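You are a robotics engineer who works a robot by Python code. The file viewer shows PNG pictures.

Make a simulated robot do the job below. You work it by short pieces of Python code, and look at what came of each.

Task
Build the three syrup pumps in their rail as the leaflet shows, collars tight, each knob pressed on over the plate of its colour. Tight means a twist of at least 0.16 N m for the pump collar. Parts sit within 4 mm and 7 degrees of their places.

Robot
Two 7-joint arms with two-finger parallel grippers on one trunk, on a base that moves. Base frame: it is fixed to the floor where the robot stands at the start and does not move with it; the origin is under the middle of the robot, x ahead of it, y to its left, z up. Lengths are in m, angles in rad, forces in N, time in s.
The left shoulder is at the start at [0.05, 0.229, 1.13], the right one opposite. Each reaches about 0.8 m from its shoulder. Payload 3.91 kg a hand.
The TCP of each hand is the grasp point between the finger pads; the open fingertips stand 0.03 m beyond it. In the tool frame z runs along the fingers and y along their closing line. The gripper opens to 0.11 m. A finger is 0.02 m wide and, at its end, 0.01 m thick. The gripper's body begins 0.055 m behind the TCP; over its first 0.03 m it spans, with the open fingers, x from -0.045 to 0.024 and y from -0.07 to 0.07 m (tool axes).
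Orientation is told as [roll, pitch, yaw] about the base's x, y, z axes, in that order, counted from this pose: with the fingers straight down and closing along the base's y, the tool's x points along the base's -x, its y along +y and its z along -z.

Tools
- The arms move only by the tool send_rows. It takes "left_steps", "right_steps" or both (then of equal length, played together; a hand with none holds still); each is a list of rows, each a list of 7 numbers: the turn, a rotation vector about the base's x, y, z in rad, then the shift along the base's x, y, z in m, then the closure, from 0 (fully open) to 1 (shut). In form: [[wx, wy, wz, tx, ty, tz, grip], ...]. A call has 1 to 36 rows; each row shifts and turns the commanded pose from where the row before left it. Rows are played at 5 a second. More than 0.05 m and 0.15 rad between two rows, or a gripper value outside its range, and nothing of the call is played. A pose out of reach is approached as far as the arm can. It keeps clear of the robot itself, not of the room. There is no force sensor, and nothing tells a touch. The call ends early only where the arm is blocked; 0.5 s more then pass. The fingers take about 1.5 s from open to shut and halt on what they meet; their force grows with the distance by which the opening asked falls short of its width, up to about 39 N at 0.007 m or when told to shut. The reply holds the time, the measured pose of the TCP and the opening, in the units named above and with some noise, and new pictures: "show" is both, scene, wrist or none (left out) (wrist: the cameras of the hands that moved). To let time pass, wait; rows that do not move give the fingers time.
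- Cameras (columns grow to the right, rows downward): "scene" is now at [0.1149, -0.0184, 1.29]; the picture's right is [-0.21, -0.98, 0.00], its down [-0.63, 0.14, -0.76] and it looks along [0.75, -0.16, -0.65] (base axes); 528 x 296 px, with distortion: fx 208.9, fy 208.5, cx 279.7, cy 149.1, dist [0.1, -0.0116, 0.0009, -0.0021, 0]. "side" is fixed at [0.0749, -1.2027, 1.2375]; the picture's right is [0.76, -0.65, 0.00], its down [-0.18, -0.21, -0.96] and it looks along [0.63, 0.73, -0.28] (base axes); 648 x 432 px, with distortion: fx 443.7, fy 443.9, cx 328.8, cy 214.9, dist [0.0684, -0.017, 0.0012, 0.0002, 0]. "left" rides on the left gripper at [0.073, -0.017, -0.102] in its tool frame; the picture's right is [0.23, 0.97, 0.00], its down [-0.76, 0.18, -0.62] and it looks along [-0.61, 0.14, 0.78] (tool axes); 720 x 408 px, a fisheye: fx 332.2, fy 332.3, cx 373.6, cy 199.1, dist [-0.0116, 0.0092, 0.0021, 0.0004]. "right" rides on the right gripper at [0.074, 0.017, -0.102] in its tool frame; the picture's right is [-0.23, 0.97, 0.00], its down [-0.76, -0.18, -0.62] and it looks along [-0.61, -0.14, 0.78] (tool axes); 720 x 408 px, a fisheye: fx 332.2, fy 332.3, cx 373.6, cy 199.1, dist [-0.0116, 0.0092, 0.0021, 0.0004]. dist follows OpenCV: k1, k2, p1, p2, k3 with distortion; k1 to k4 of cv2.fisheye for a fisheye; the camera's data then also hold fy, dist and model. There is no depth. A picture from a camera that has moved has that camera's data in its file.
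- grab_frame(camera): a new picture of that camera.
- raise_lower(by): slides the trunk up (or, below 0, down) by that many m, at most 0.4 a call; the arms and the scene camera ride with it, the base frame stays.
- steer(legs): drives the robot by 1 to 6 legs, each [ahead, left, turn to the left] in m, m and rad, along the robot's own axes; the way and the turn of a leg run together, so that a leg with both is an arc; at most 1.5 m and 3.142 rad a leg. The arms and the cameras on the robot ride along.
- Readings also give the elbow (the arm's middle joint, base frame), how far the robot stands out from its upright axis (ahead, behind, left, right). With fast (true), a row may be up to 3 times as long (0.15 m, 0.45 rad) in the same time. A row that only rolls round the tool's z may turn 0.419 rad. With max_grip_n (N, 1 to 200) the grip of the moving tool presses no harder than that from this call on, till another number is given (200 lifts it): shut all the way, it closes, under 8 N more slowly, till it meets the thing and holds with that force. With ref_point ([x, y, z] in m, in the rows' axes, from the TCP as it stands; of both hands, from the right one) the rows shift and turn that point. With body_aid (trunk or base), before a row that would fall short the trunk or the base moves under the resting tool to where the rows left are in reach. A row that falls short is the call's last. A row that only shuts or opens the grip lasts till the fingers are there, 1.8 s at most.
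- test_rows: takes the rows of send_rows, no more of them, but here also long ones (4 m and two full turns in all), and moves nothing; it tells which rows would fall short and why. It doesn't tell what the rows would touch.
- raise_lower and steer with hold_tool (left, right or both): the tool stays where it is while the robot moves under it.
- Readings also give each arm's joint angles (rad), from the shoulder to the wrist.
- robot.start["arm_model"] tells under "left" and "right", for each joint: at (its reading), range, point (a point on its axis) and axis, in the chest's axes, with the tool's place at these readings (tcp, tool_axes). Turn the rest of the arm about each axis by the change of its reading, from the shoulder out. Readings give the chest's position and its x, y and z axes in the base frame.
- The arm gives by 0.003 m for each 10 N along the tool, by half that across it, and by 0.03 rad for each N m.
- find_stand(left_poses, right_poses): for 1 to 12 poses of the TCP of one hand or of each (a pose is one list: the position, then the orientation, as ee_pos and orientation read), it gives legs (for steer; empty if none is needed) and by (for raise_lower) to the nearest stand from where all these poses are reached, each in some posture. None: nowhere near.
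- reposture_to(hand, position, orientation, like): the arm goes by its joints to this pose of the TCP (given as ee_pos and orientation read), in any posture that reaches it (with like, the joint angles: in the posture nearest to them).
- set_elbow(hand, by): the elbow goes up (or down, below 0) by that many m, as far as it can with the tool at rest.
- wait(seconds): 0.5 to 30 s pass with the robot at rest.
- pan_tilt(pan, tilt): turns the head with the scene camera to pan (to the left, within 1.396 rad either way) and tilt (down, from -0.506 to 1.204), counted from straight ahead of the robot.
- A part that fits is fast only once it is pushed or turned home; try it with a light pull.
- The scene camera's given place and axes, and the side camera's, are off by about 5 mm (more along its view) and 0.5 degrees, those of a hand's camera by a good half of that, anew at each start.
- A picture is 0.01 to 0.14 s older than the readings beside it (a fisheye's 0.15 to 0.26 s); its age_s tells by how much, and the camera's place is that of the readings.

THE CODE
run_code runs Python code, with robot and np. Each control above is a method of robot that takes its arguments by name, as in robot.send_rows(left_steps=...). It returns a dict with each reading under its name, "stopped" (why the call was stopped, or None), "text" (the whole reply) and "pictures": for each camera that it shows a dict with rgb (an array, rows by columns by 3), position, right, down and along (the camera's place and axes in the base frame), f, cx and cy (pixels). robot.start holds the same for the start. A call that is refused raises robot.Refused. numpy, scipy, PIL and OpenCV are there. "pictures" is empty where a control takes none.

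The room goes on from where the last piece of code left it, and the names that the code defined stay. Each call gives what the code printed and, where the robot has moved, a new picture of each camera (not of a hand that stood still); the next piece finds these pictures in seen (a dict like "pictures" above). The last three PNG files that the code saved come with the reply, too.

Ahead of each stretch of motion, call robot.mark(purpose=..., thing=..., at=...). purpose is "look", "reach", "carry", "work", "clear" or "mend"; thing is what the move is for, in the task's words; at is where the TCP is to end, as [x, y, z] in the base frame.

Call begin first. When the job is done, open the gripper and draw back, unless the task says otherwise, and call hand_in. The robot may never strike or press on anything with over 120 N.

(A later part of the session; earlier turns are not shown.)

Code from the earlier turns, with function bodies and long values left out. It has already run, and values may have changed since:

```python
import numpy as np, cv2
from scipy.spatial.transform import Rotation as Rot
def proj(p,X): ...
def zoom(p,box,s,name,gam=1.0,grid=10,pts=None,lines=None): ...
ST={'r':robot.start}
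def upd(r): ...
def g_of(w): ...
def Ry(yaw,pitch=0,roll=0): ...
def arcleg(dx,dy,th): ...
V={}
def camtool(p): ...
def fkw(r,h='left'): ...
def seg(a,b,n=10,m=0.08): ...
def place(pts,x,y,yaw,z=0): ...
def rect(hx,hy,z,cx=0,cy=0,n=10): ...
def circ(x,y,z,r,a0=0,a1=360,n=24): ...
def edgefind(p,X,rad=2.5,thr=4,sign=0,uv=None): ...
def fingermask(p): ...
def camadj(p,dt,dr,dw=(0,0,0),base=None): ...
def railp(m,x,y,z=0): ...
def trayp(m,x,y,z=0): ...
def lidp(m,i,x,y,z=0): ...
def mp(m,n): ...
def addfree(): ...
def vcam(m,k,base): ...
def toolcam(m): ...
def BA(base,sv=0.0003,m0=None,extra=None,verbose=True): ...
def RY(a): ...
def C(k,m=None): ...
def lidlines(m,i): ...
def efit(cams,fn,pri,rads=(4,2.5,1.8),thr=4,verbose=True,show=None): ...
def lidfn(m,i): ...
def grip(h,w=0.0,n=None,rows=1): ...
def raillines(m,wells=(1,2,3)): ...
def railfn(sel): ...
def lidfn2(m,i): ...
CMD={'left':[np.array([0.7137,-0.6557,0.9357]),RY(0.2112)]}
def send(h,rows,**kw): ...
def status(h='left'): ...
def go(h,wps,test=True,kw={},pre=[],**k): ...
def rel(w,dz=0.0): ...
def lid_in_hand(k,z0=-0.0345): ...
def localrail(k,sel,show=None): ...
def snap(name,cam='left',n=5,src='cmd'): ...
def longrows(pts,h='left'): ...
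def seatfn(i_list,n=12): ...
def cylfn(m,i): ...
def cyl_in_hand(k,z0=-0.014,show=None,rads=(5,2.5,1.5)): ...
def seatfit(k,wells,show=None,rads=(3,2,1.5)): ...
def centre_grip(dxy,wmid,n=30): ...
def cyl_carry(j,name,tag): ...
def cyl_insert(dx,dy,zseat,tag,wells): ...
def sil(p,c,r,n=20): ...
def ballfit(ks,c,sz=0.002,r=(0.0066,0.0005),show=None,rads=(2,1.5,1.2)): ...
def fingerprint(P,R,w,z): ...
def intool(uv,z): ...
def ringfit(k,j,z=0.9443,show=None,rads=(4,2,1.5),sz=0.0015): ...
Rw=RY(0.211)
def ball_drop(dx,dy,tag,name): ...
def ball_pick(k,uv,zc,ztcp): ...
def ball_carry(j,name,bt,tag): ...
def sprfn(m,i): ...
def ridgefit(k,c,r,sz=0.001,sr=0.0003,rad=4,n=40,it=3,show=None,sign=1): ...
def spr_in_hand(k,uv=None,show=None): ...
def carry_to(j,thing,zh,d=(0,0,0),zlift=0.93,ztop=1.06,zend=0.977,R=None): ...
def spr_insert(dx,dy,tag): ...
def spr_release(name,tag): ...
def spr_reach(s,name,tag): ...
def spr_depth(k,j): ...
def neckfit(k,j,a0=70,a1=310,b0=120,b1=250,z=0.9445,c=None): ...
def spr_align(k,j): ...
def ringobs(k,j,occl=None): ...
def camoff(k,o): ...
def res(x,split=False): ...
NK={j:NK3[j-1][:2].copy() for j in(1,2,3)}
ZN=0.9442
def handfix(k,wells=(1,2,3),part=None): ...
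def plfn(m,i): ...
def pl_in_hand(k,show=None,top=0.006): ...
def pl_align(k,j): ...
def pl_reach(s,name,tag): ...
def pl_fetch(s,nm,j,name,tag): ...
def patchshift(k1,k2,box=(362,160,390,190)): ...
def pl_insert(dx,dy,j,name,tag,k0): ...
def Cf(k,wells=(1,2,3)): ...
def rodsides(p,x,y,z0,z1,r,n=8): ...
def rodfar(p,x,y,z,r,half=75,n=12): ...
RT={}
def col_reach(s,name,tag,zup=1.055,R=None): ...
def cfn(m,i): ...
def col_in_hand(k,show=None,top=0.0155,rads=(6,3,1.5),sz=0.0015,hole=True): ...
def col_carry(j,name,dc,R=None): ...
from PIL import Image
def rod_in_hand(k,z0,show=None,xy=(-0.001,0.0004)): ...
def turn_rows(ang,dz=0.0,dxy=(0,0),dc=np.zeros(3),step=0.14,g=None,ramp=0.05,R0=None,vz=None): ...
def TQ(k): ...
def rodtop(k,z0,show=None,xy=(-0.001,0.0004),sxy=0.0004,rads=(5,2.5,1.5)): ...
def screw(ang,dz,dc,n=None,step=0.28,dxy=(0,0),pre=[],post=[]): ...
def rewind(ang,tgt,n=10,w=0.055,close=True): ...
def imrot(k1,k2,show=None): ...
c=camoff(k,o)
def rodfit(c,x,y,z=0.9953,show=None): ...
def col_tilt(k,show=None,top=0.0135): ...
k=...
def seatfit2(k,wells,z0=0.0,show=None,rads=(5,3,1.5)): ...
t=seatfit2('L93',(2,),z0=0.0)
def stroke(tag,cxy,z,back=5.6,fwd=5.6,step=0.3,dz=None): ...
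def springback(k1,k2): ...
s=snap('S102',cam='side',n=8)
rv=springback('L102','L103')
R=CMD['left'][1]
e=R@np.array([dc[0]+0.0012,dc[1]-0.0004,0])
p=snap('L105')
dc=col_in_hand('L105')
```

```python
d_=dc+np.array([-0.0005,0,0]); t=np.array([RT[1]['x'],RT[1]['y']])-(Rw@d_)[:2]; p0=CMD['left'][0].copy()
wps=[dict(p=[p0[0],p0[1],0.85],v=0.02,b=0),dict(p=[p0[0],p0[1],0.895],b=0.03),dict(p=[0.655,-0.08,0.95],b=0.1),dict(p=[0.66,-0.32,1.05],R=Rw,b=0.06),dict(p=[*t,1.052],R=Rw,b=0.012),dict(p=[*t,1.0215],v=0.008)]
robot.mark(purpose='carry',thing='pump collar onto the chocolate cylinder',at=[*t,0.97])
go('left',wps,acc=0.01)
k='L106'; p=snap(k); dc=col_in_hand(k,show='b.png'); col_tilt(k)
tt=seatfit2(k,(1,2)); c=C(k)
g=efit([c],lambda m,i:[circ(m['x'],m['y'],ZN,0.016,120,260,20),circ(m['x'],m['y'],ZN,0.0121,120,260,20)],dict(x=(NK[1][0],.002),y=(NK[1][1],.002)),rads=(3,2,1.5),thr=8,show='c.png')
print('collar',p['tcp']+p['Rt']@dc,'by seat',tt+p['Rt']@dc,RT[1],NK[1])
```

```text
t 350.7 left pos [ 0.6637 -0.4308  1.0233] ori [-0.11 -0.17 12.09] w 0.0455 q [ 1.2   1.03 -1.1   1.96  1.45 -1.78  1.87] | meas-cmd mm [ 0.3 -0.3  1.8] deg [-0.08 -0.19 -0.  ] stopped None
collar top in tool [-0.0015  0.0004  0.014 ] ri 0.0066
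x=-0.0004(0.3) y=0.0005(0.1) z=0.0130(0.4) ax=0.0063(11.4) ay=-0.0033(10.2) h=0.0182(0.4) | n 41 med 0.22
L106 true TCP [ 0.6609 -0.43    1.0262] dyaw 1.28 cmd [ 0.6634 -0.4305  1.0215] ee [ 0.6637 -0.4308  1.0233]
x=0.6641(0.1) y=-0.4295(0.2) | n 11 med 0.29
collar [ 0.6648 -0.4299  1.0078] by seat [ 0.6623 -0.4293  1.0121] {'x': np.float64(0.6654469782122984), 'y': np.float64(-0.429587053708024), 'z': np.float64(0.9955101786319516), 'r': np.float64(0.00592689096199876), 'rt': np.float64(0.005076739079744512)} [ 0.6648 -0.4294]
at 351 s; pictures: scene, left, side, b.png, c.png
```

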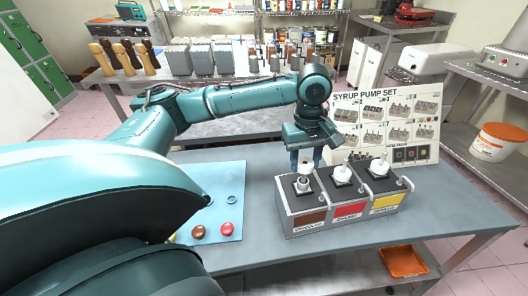

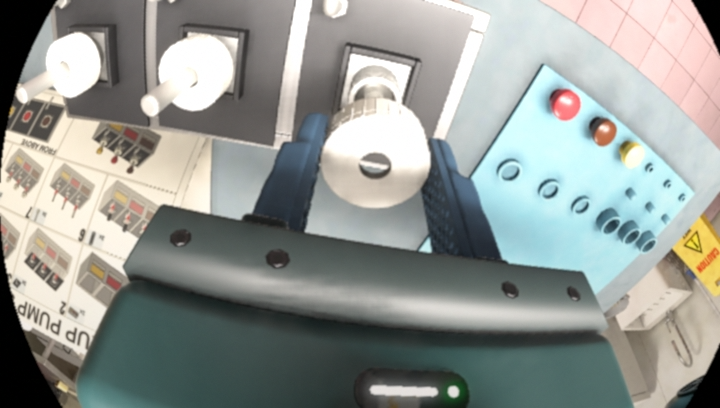

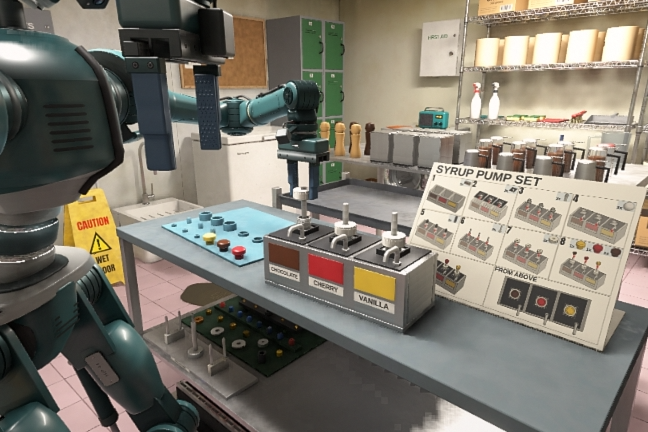

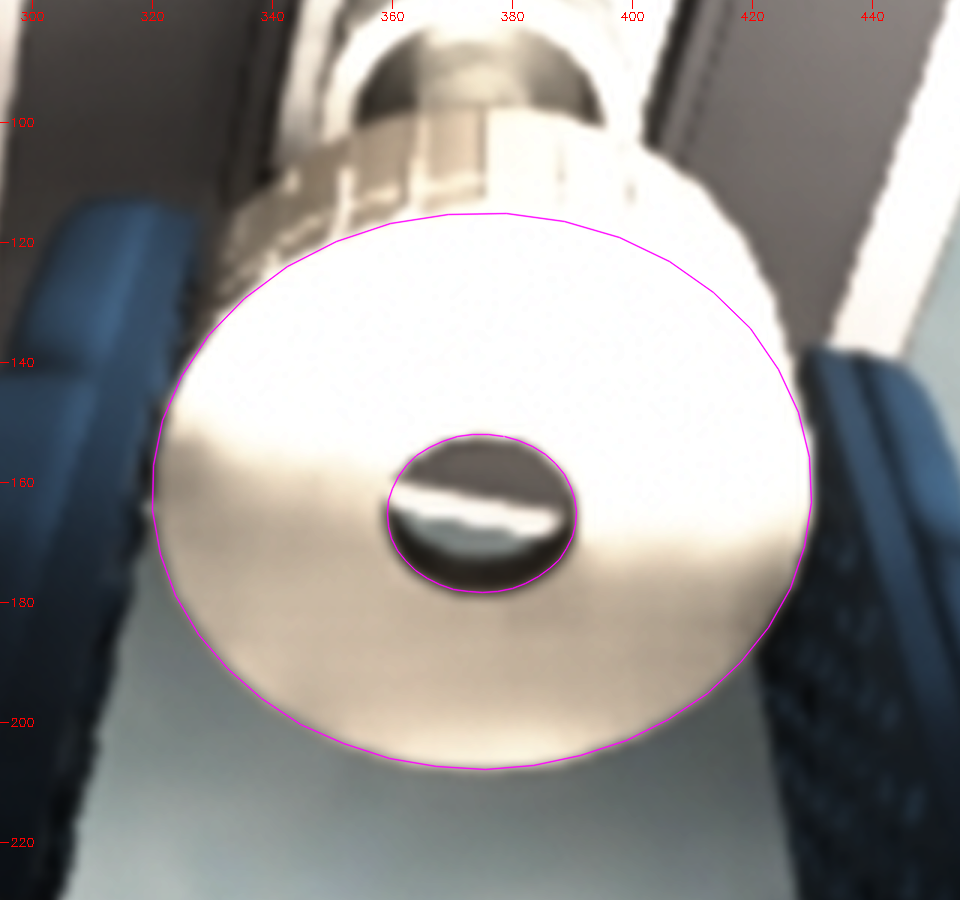

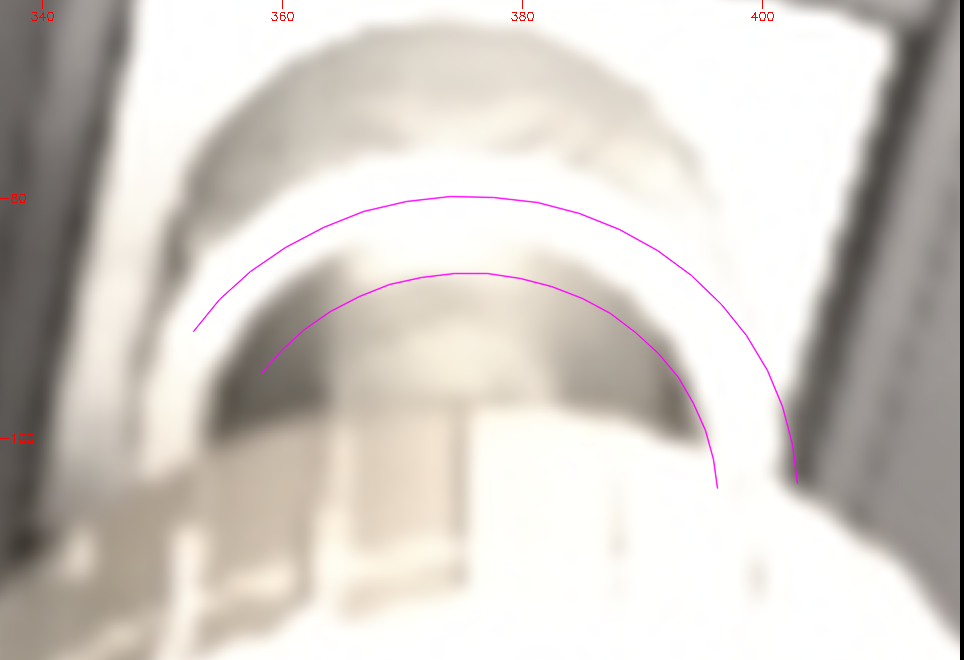

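```python
def ring_in_tool(k,ztcp,init,show=None):
    q=TQ(k); z=ztcp-ZN
    fn=lambda m,i:[circ(m['x'],m['y'],z,0.0121,-85,60,24),circ(m['x'],m['y'],z,0.016,-70,-10,10)]
    g=efit([q],fn,dict(x=(init[0],.002),y=(init[1],.002)),rads=(2.5,2,1.5),thr=8,show=show); return g
ring_in_tool('L106',1.0233,(0.0,-0.0005),show='a.png'); ring_in_tool('L90',1.0228,(0.0005,0.0005),show='b.png'); ring_in_tool('L73',1.0235,(-0.0005,0.0),show='c.png')
```

```text
x=0.0009(0.1) y=-0.0003(0.1) | n 26 med 0.11
x=0.0011(0.1) y=0.0008(0.1) | n 29 med 0.15
x=-0.0003(0.1) y=-0.0008(0.1) | n 32 med 0.18
at 351 s; pictures: a.png, b.png, c.png
```

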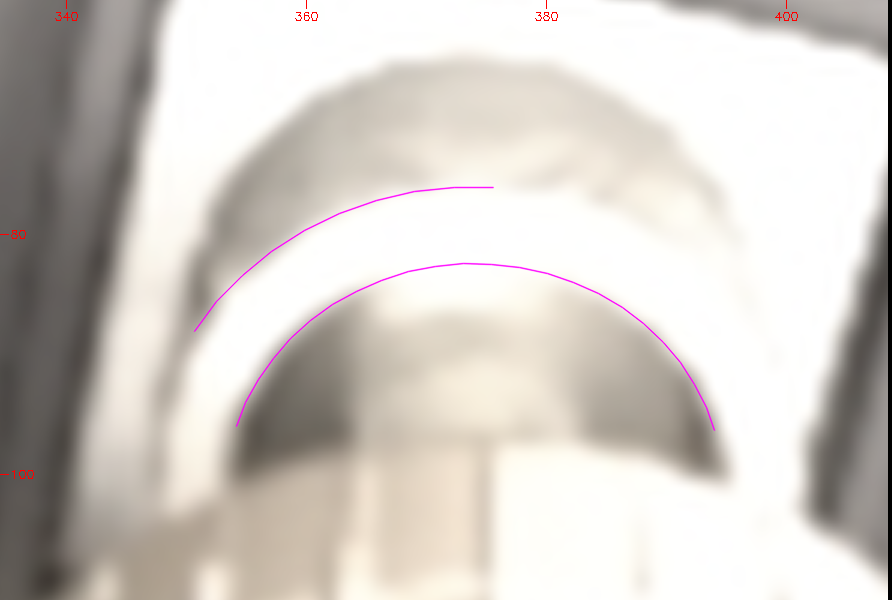

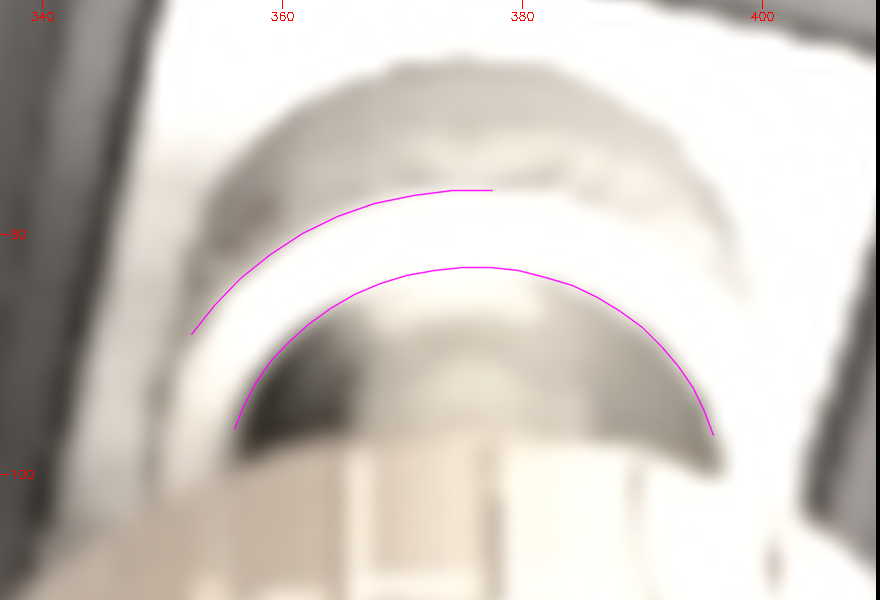

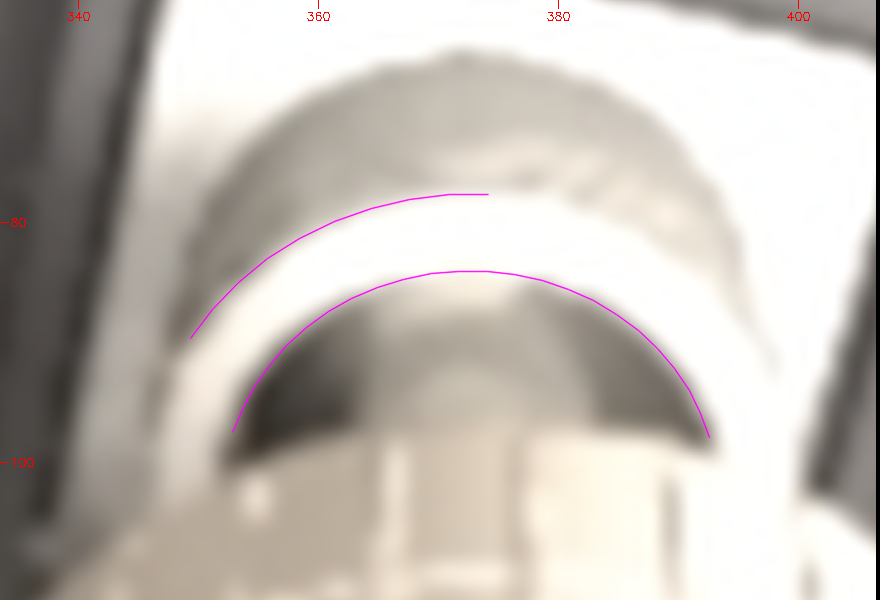

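```python
p0=CMD['left'][0].copy(); xy=[p0[0]-0.0012,p0[1]-0.0012]
go('left',[dict(p=[*xy,1.016],v=0.004,b=0),dict(p=[*xy,1.003],v=0.003)],acc=0.003)
p=snap('L107'); g=col_tilt('L107'); zoom(p,(295,40,455,230),4.5,'a.png',gam=1.6,grid=20)
assert ST['r']['left_ee_pos'][2]<1.0058 and abs(g['z']-0.013)<0.002 and abs(g['ay'])<0.04
go('left',[dict(p=[*xy,0.978],v=0.008)],acc=0.004)
p=snap('L108'); g=col_tilt('L108'); zoom(p,(295,60,455,240),5,'b.png',gam=2,grid=20)
s=snap('S108',cam='side',n=8); zoom(s,(275,182,335,247),11,'c.png')
```

```text
t 352.1 left pos [ 0.662  -0.431   1.0136] ori [-0.4  -0.57 12.26] w 0.0456 q [ 1.18  1.02 -1.1   1.97  1.42 -1.76  1.88] | meas-cmd mm [-0.2  0.7 10.6] deg [-0.27 -0.64  0.17] stopped None
x=-0.0005(0.3) y=0.0004(0.1) z=0.0130(0.4) ax=0.0024(11.2) ay=-0.0074(9.1) h=0.0183(0.4) | n 36 med 0.16
Traceback (most recent call last):
  File "code113", line 4, in <module>
    assert ST['r']['left_ee_pos'][2]<1.0058 and abs(g['z']-0.013)<0.002 and abs(g['ay'])<0.04
           ^^^^^^^^^^^^^^^^^^^^^^^^^^^^^^^^^^^^^^^^^^^^^^^^^^^^^^^^^^^^^^^^^^^^^^^^^^^^^^^^^^
AssertionError
at 352 s; pictures: scene, left, side, a.png
```

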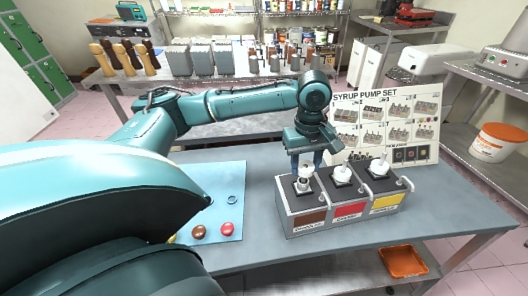

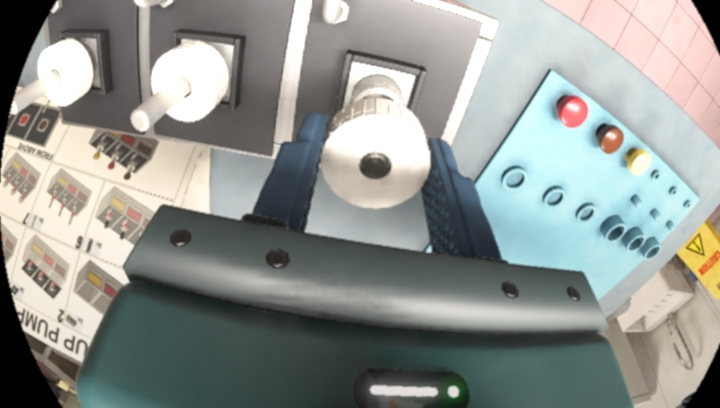

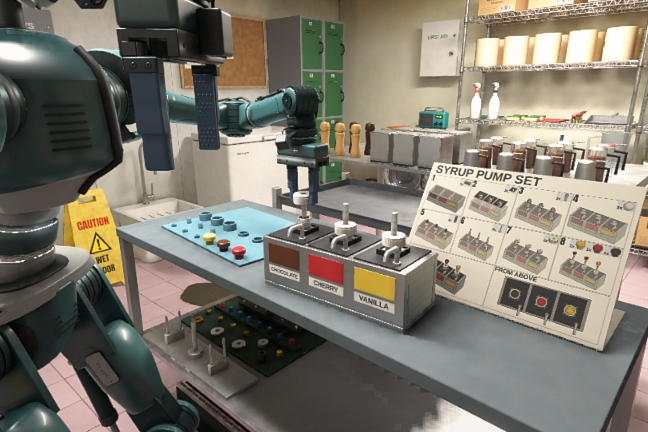

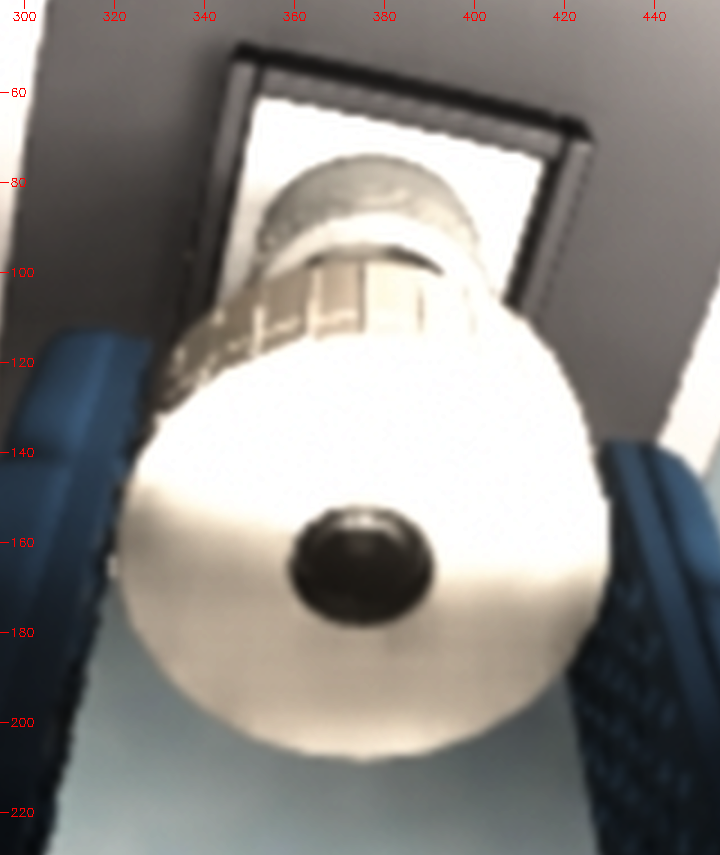

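```python
p=snap('L107b',n=16); q=TQ('L107b'); g=col_in_hand('L107b')
zt=1.0136-0.9953
ls=[proj(q,circ(g[0],g[1],g[2],0.0066,0,359.9,40)),proj(q,circ(g[0],g[1],zt,0.0066,0,359.9,40)),proj(q,circ(g[0],g[1],zt,0.0047,0,359.9,40))]
a=p['rgb'].astype(float); b=np.clip((a-10)*3,0,255).astype(np.uint8)
Image.fromarray(np.hstack([zoom(b,(350,140,400,190),14,None,grid=10),zoom(b,(350,140,400,190),14,None,grid=10,lines=ls)])).save('a.png')
s=snap('S107',cam='side',n=12); Image.fromarray(np.hstack([zoom(V[k],(280,178,330,235),13,None) for k in('S102','S107')])).save('b.png')
ring_in_tool('L107b',1.0136,(-0.001,0.0015),show='c.png')
```

```text
collar top in tool [-0.0011  0.0004  0.0134] ri 0.0066
x=-0.0019(0.1) y=0.0024(0.1) | n 24 med 0.16
at 352 s; pictures: a.png, b.png, c.png
```

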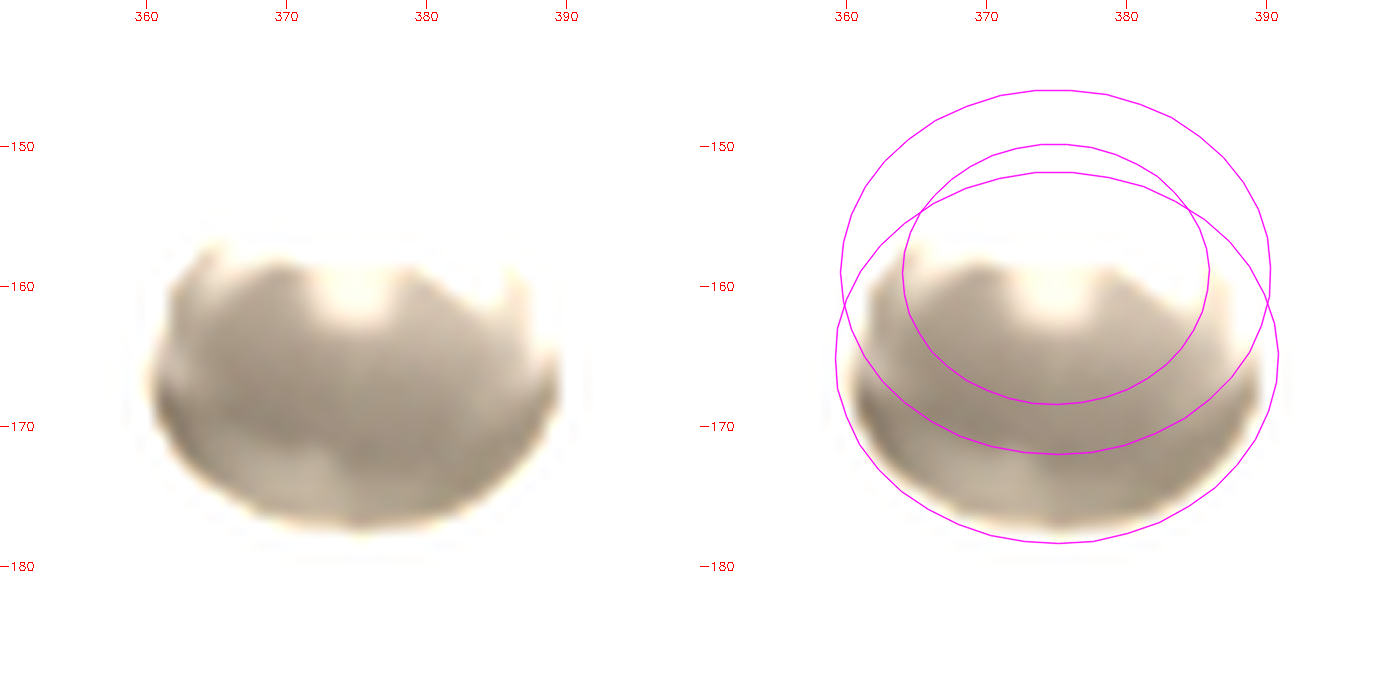

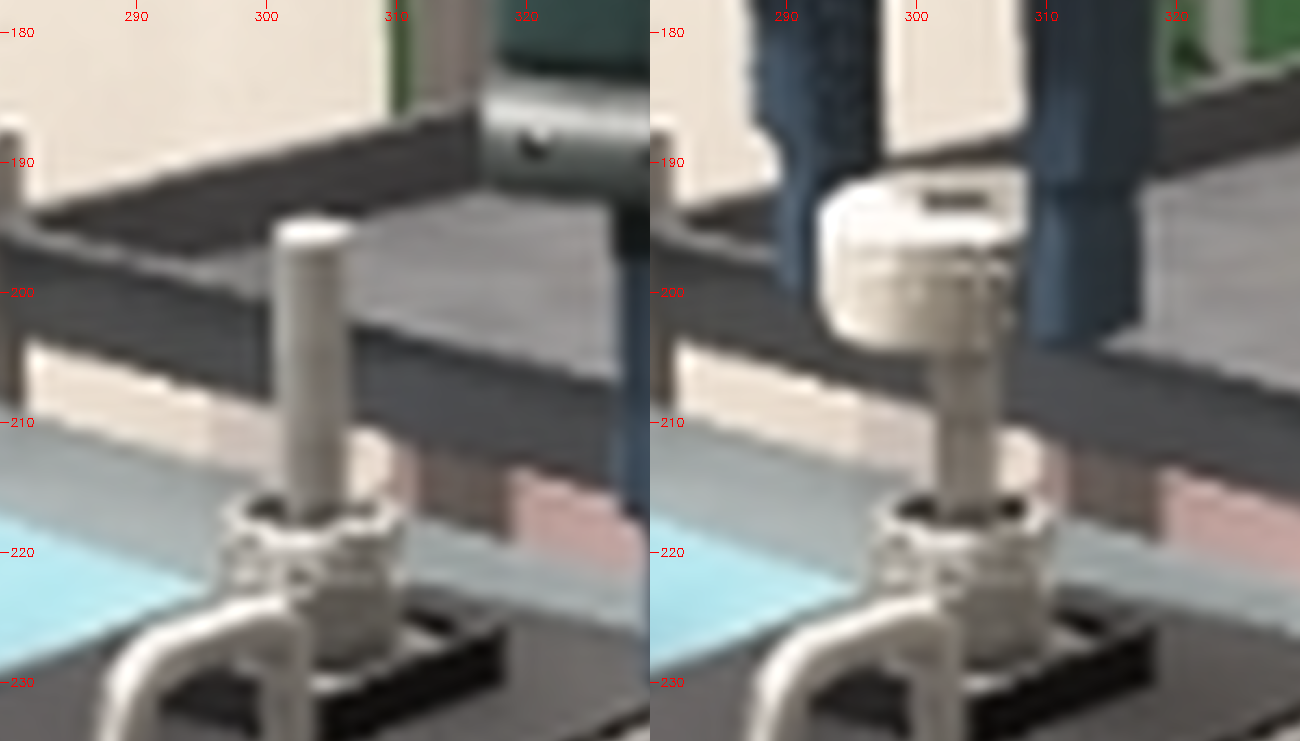

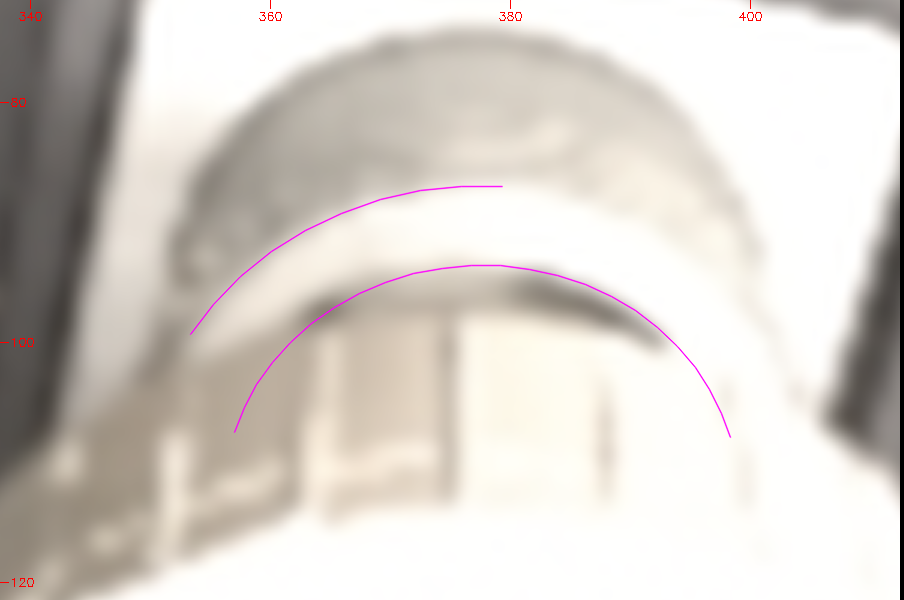

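```python
robot.mark(purpose='mend',thing='pump collar resting on the top of the chocolate rod',at=[0.664,-0.4308,1.003])
send('left',[[0,0,0,0,0,0.006,1.0],[0,0,0,0,0,0.005,1.0],[0,0,0,0.0015,0.0006,0.0005,1.0]])
k='L108'; p=snap(k,n=16); q=TQ(k); g=col_in_hand(k); zt=p['ee'][2]-0.9953
ls=[proj(q,circ(g[0],g[1],g[2],0.0066,0,359.9,40)),proj(q,circ(g[0],g[1],zt,0.0047,0,359.9,40))]
a=p['rgb'].astype(float); b=np.clip((a-10)*2,0,255).astype(np.uint8)
Image.fromarray(np.hstack([zoom(b,(350,140,400,190),14,None,grid=10),zoom(a.astype(np.uint8),(350,140,400,190),14,None,grid=10,lines=ls)])).save('a.png')
s=snap('S108',cam='side',n=12); Image.fromarray(np.hstack([zoom(V[k_],(280,178,330,235),13,None) for k_ in('S107','S108')])).save('b.png')
ring_in_tool(k,p['ee'][2],(-0.0005,0.0005),show='c.png')
```

```text
t 353.1 left pos [ 0.6644 -0.4306  1.017 ] ori [-0.06 -0.17 11.97] w 0.0454 q [ 1.18  1.02 -1.1   1.96  1.44 -1.77  1.87] | meas-cmd mm [0.7 0.5 2.5] deg [-0.02 -0.18 -0.11] stopped None
collar top in tool [ 0.0015 -0.0003  0.0091] ri 0.0065
x=-0.0017(0.1) y=0.0021(0.1) | n 27 med 0.35
at 353 s; pictures: scene, left, side, a.png, b.png, c.png
```

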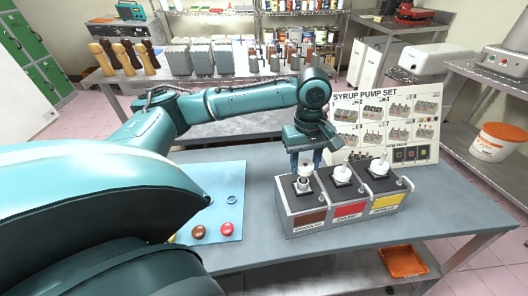

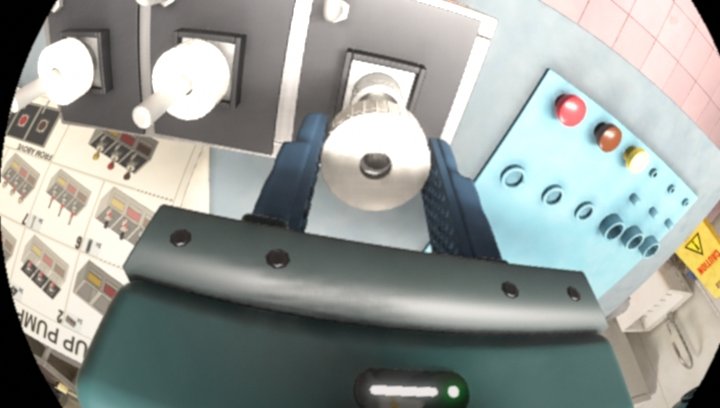

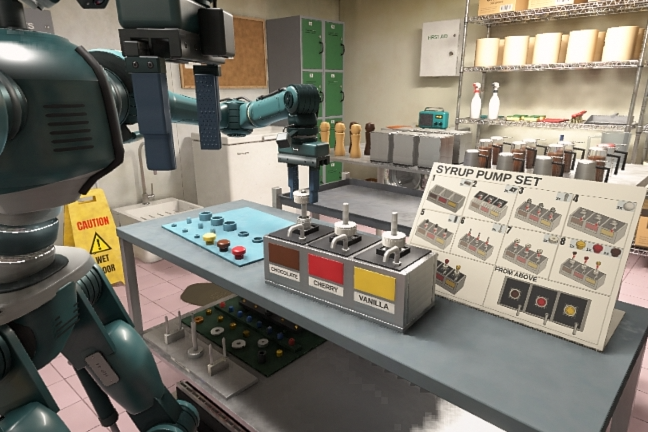

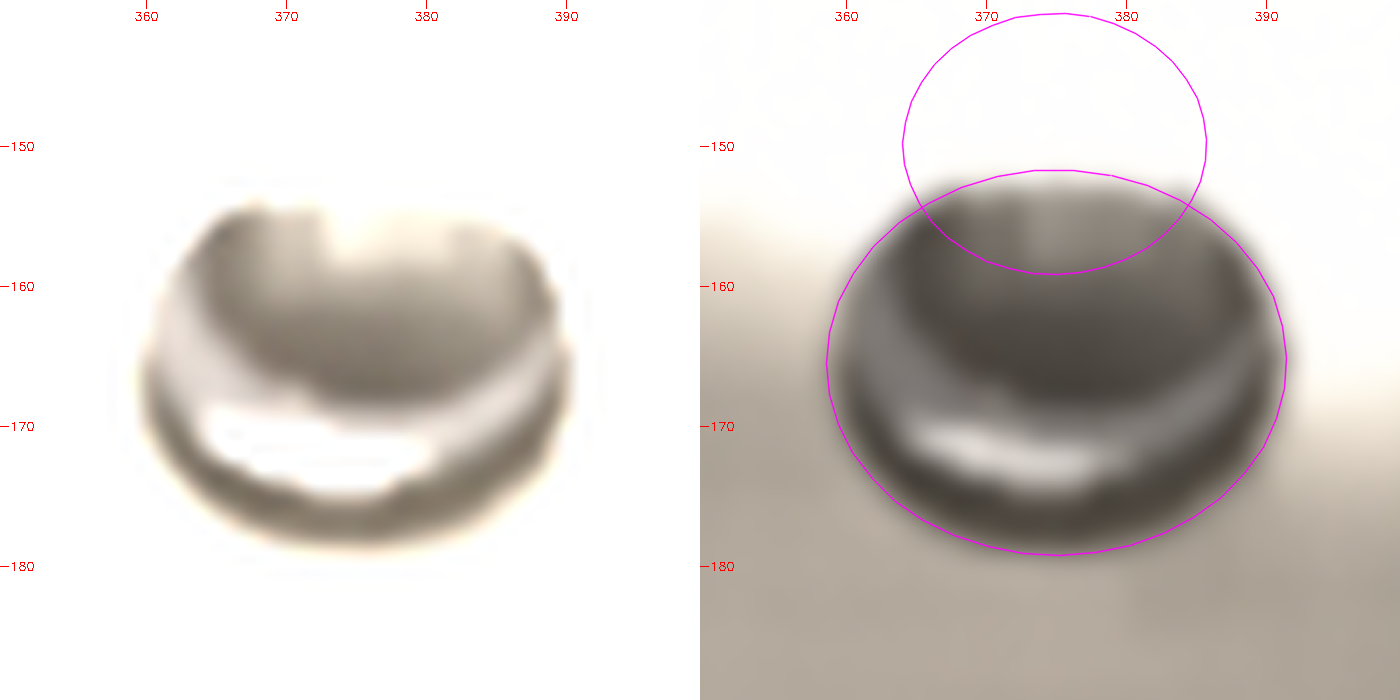

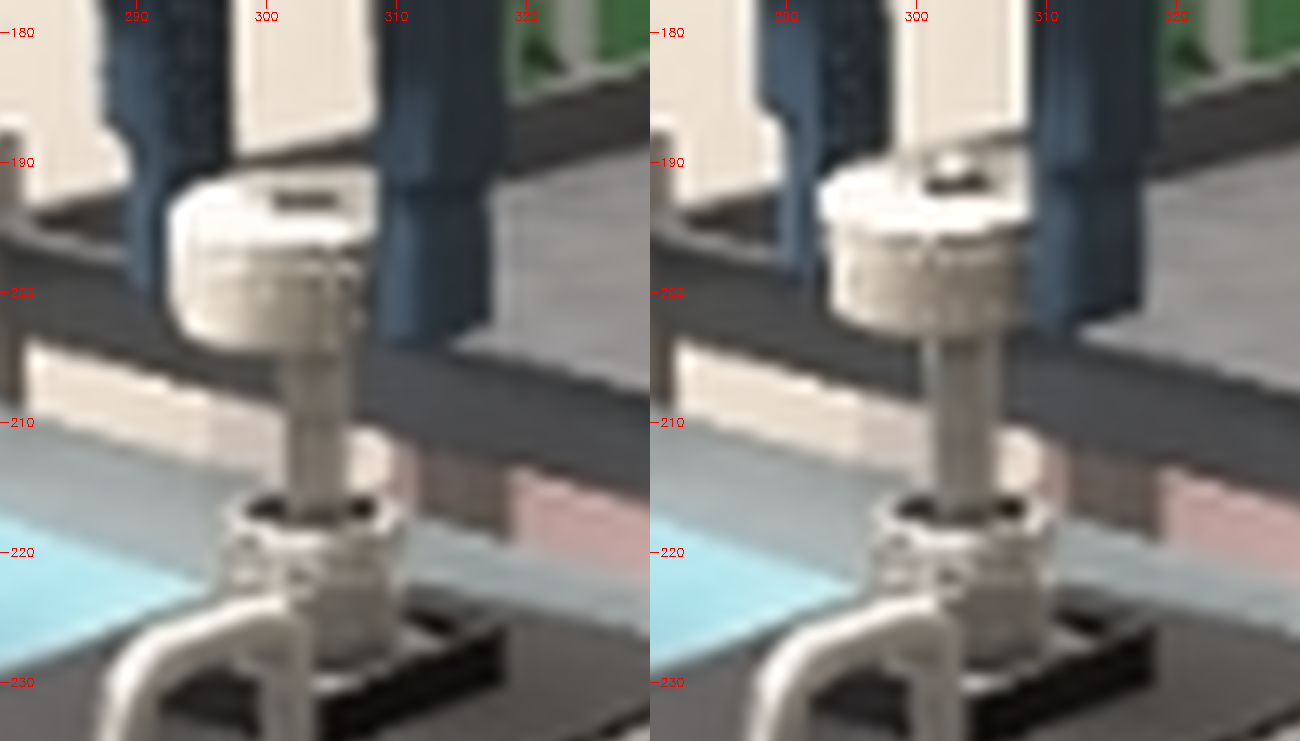

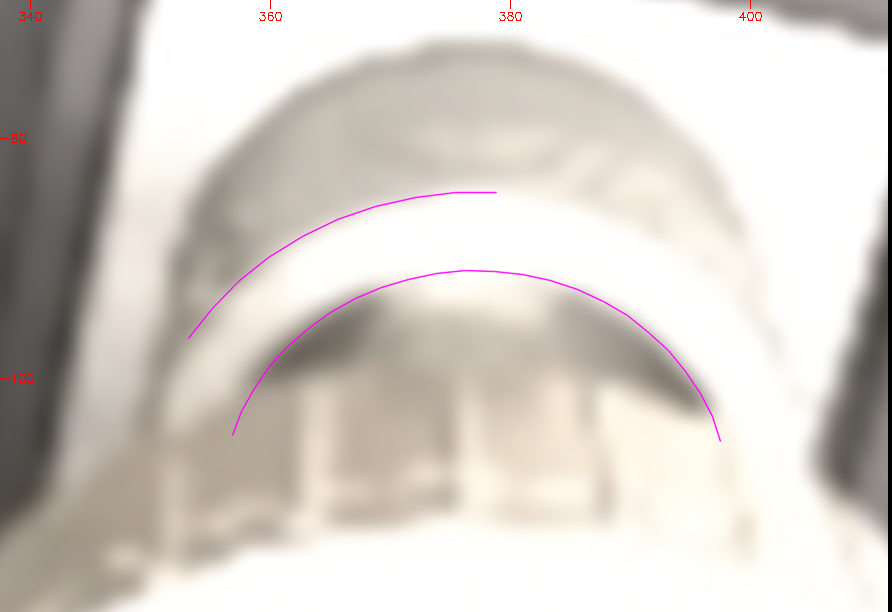

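```python
k='L108'; g=col_tilt(k,show='a.png'); q=TQ(k)
for ztcp in (1.0155,1.017):
    zt=ztcp-0.9953
    for r_,dz_ in ((0.0047,0),(0.006,0.0013)):
        h=efit([q],lambda m,i:[circ(m['x'],m['y'],zt+dz_,r_,105,230,14)],dict(x=(-0.0035,.002),y=(0.002,.002)),rads=(3,2,1.5),thr=4,show='b.png')
print(springback('L106','L107b'),springback('L107b','L108'))
```

```text
x=0.0024(0.3) y=0.0005(0.1) z=0.0085(0.5) ax=0.0162(10.4) ay=-0.0220(10.4) h=0.0184(0.5) | n 30 med 0.46
x=-0.0049(0.1) y=0.0022(0.1) | n 11 med 0.24
x=-0.0039(0.1) y=0.0033(0.2) | n 10 med 0.72
x=-0.0043(0.1) y=0.0014(0.2) | n 13 med 0.43
x=-0.0043(0.1) y=0.0032(0.2) | n 10 med 0.31
numpy/_core/fromnumeric.py:3860: RuntimeWarning: Mean of empty slice.
  return _methods._mean(a, axis=axis, dtype=dtype,
numpy/_core/_methods.py:144: RuntimeWarning: invalid value encountered in scalar divide
  ret = ret.dtype.type(ret / rcount)
L106 L107b turn deg [0. 0. 0.] n 0 res nan -> about -0.00 N m
L107b L108 turn deg [0. 0. 0.] n 0 res nan -> about -0.00 N m
[0. 0. 0.] [0. 0. 0.]
at 353 s; pictures: a.png, b.png
```

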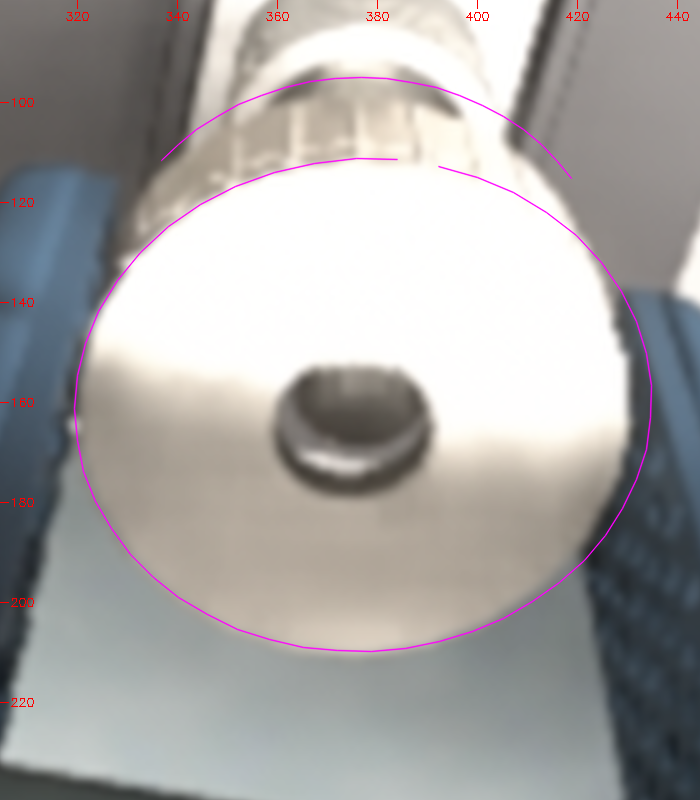

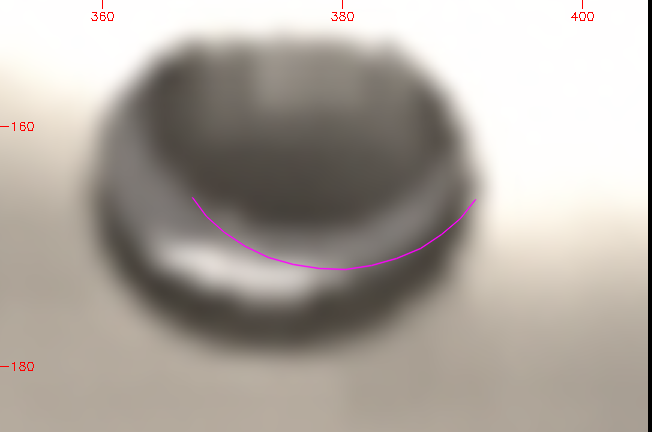

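```python
def col_tilt(k,show=None,top=0.0135,ay=0.0,rads=(6,3,1.5),x=0.0):
    q=TQ(k)
    def ring(m,r,dz,a0=0,a1=360,n=48):
        Rm=Rot.from_rotvec([m['ax'],m['ay'],0]).as_matrix(); return circ(0,0,dz,r,a0,a1,n)@Rm.T+[m['x'],m['y'],m['z']]
    fn=lambda m,i:[ring(m,0.02315,0),ring(m,0.0229,m['h'],-60,40,20)]
    g=efit([q],fn,dict(x=(x,.003),y=(0.0004,.001),z=(top,.003),ax=(0,.02),ay=(ay,.08),h=(0.0183,0.0003)),rads=rads,thr=6)
    if show: zoom(q,(305,80,445,240),5,show,gam=1.8,grid=20,lines=[proj(q,c) for c in fn(g,0)+[ring(g,0.0066,0),ring(g,0.0066,0.0045)]])
    return g
g=col_tilt('L108',show='a.png',top=0.013,ay=-0.15,rads=(2.5,2,1.5))
q=TQ('L108')
for zt in (0.0205,0.0217):
    h=efit([q],lambda m,i:[(circ(m['x'],m['y'],zt,0.0052,110,240,14))],dict(x=(-0.003,.002),y=(0.0015,.002)),rads=(2,1.5,1.2),thr=3,show='b.png')
```

```text
x=-0.0002(0.2) y=0.0004(0.1) z=0.0126(0.3) ax=0.0015(10.9) ay=-0.0806(8.3) h=0.0184(0.3) | n 37 med 0.25
x=-0.0030(0.2) y=0.0010(0.2) | n 8 med 0.29
x=-0.0033(0.1) y=0.0015(0.1) | n 10 med 0.19
at 353 s; pictures: a.png, b.png
```

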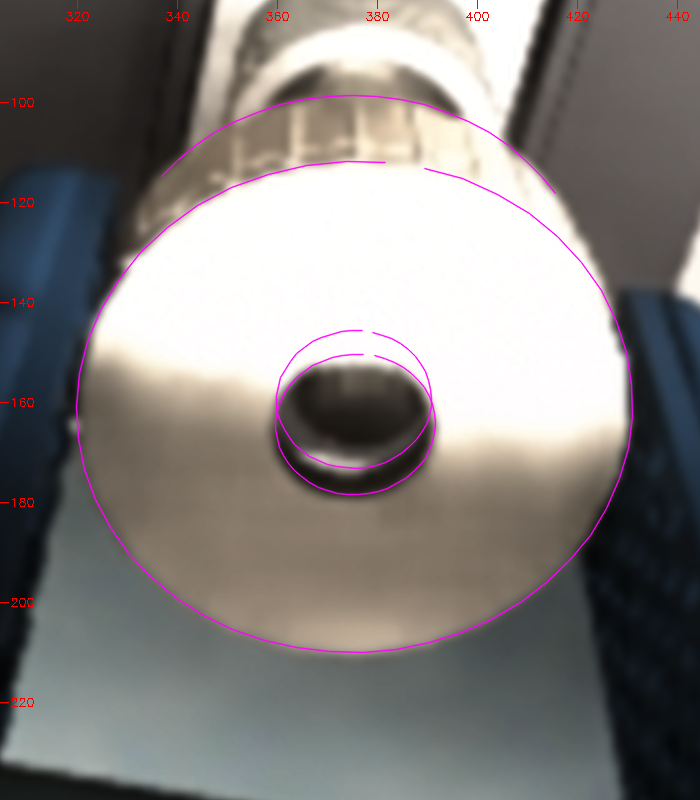

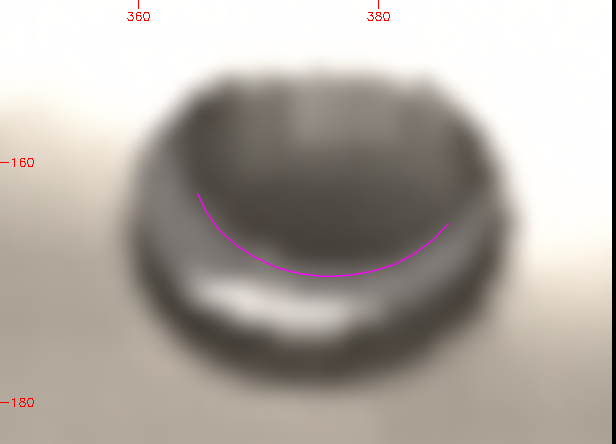

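```python
send('left',[[0,0,0,0.0018,0.0012,0,1.0],[0,0,0,0,0,-0.002,1.0],[0,0,0,0,0,-0.002,1.0],[0,0,0,0,0,-0.002,1.0],[0,0,0,0,0,-0.0015,1.0]])
k='L109'; p=snap(k,n=10); g=col_tilt(k,show='a.png',top=0.013,ay=-0.08,rads=(3,2,1.5))
zoom(p,(350,140,400,190),14,'b.png',gam=0.8)
```

```text
t 354.4 left pos [ 0.6666 -0.43    1.0089] ori [-0.06 -0.17 11.97] w 0.0454 q [ 1.17  1.03 -1.1   1.96  1.42 -1.75  1.86] | meas-cmd mm [ 1.1 -0.1  1.9] deg [-0.02 -0.18 -0.11] stopped None
x=-0.0003(0.2) y=0.0005(0.1) z=0.0128(0.3) ax=-0.0048(10.9) ay=-0.0856(8.3) h=0.0183(0.3) | n 40 med 0.19
at 354 s; pictures: scene, left, side, a.png, b.png
```

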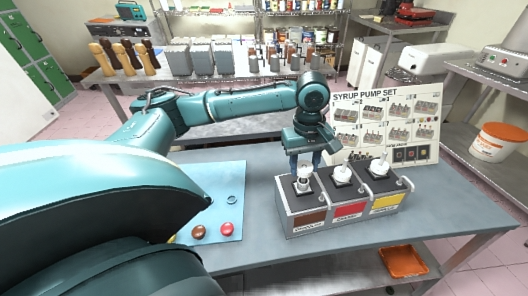

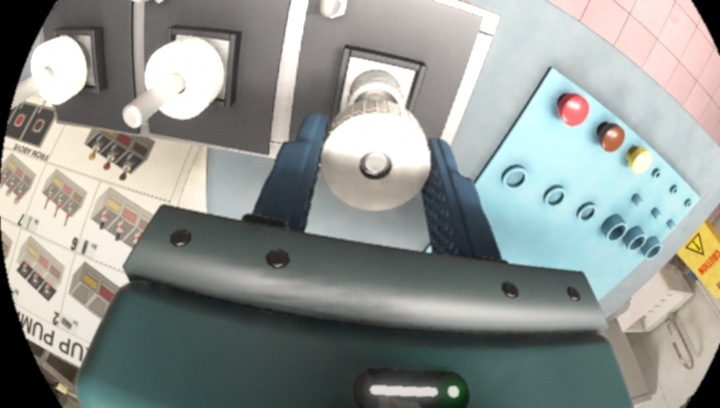

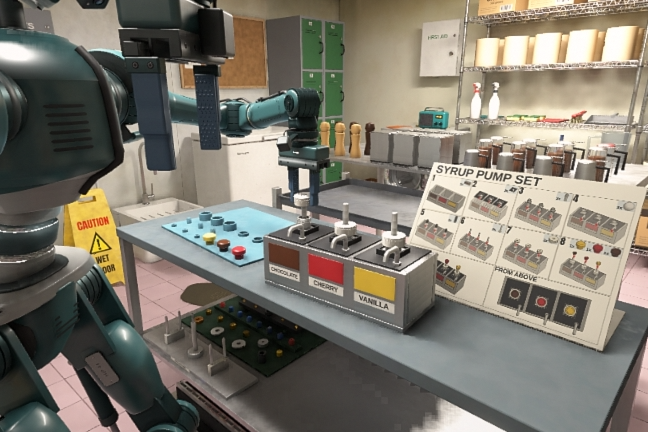

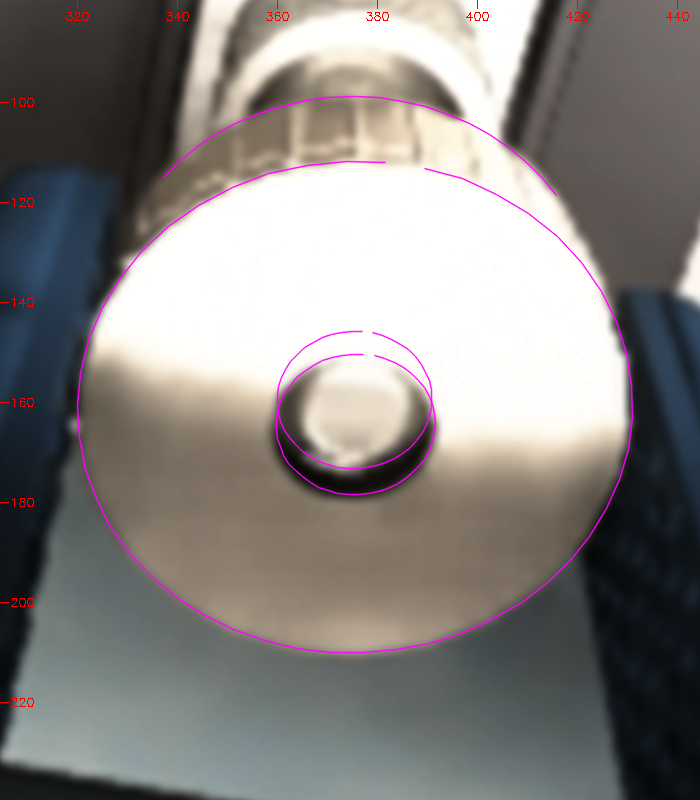

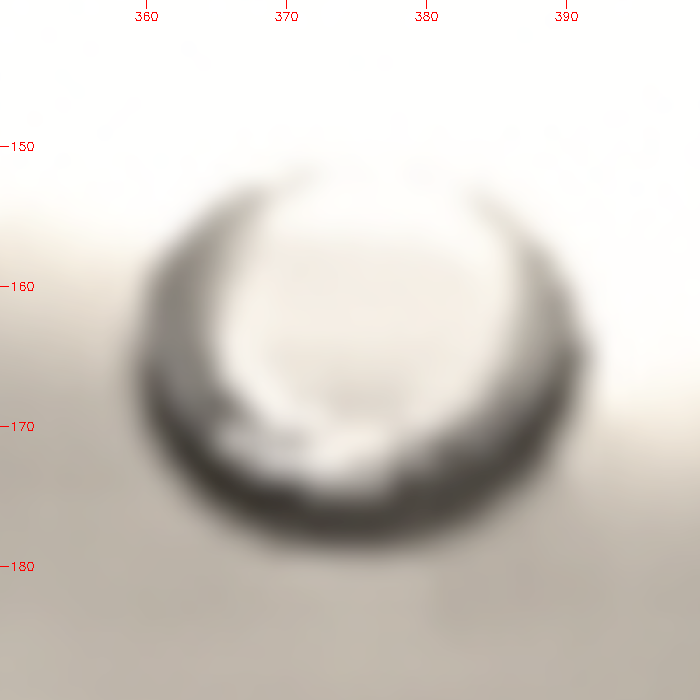

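```python
r=ring_in_tool('L109',1.0085,(0.0015,0.0005),show='c.png')
e=np.array([r['x']-(g['x']+0.018*g['ay']),r['y']-g['y'],0]); print('neck - collar rim (tool)',e)
e=np.clip(e,-0.0035,0.0035)*0.8; eb=CMD['left'][1]@e; p0=CMD['left'][0].copy()
robot.mark(purpose='carry',thing='pump collar onto the chocolate cylinder',at=[p0[0]+eb[0],p0[1]+eb[1],0.972])
go('left',[dict(p=[p0[0],p0[1],1.0],v=0.005,b=0.003),dict(p=[p0[0]+eb[0],p0[1]+eb[1],0.985],v=0.007,b=0.003),dict(p=[p0[0]+eb[0],p0[1]+eb[1],0.978],v=0.005)],acc=0.004)
k='L110'; p=snap(k,n=10); g=col_tilt(k,top=0.013,ay=-0.08,rads=(3,2,1.5))
Image.fromarray(np.hstack([zoom(V[k_],(325,70,425,130),7,None,grid=10,gam=g_) for k_,g_ in(('L93',0.8),('L110',2.5))])).save('a.png')
s=snap('S110',cam='side',n=8); zoom(s,(275,182,335,247),11,'b.png')
```

```text
x=0.0025(0.1) y=0.0000(0.1) | n 27 med 0.26
neck - collar rim (tool) [ 0.0043 -0.0005  0.    ]
t 356.1 left pos [ 0.6637 -0.4316  0.98  ] ori [-0.06 -0.17 11.97] w 0.0454 q [ 1.11  1.03 -1.13  1.96  1.37 -1.7   1.86] | meas-cmd mm [ 0.9 -0.7  2. ] deg [-0.02 -0.18 -0.11] stopped None
x=-0.0006(0.2) y=0.0004(0.1) z=0.0133(0.3) ax=0.0020(9.6) ay=-0.0896(7.6) h=0.0182(0.3) | n 32 med 0.30
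at 356 s; pictures: scene, left, side, c.png, a.png, b.png
```

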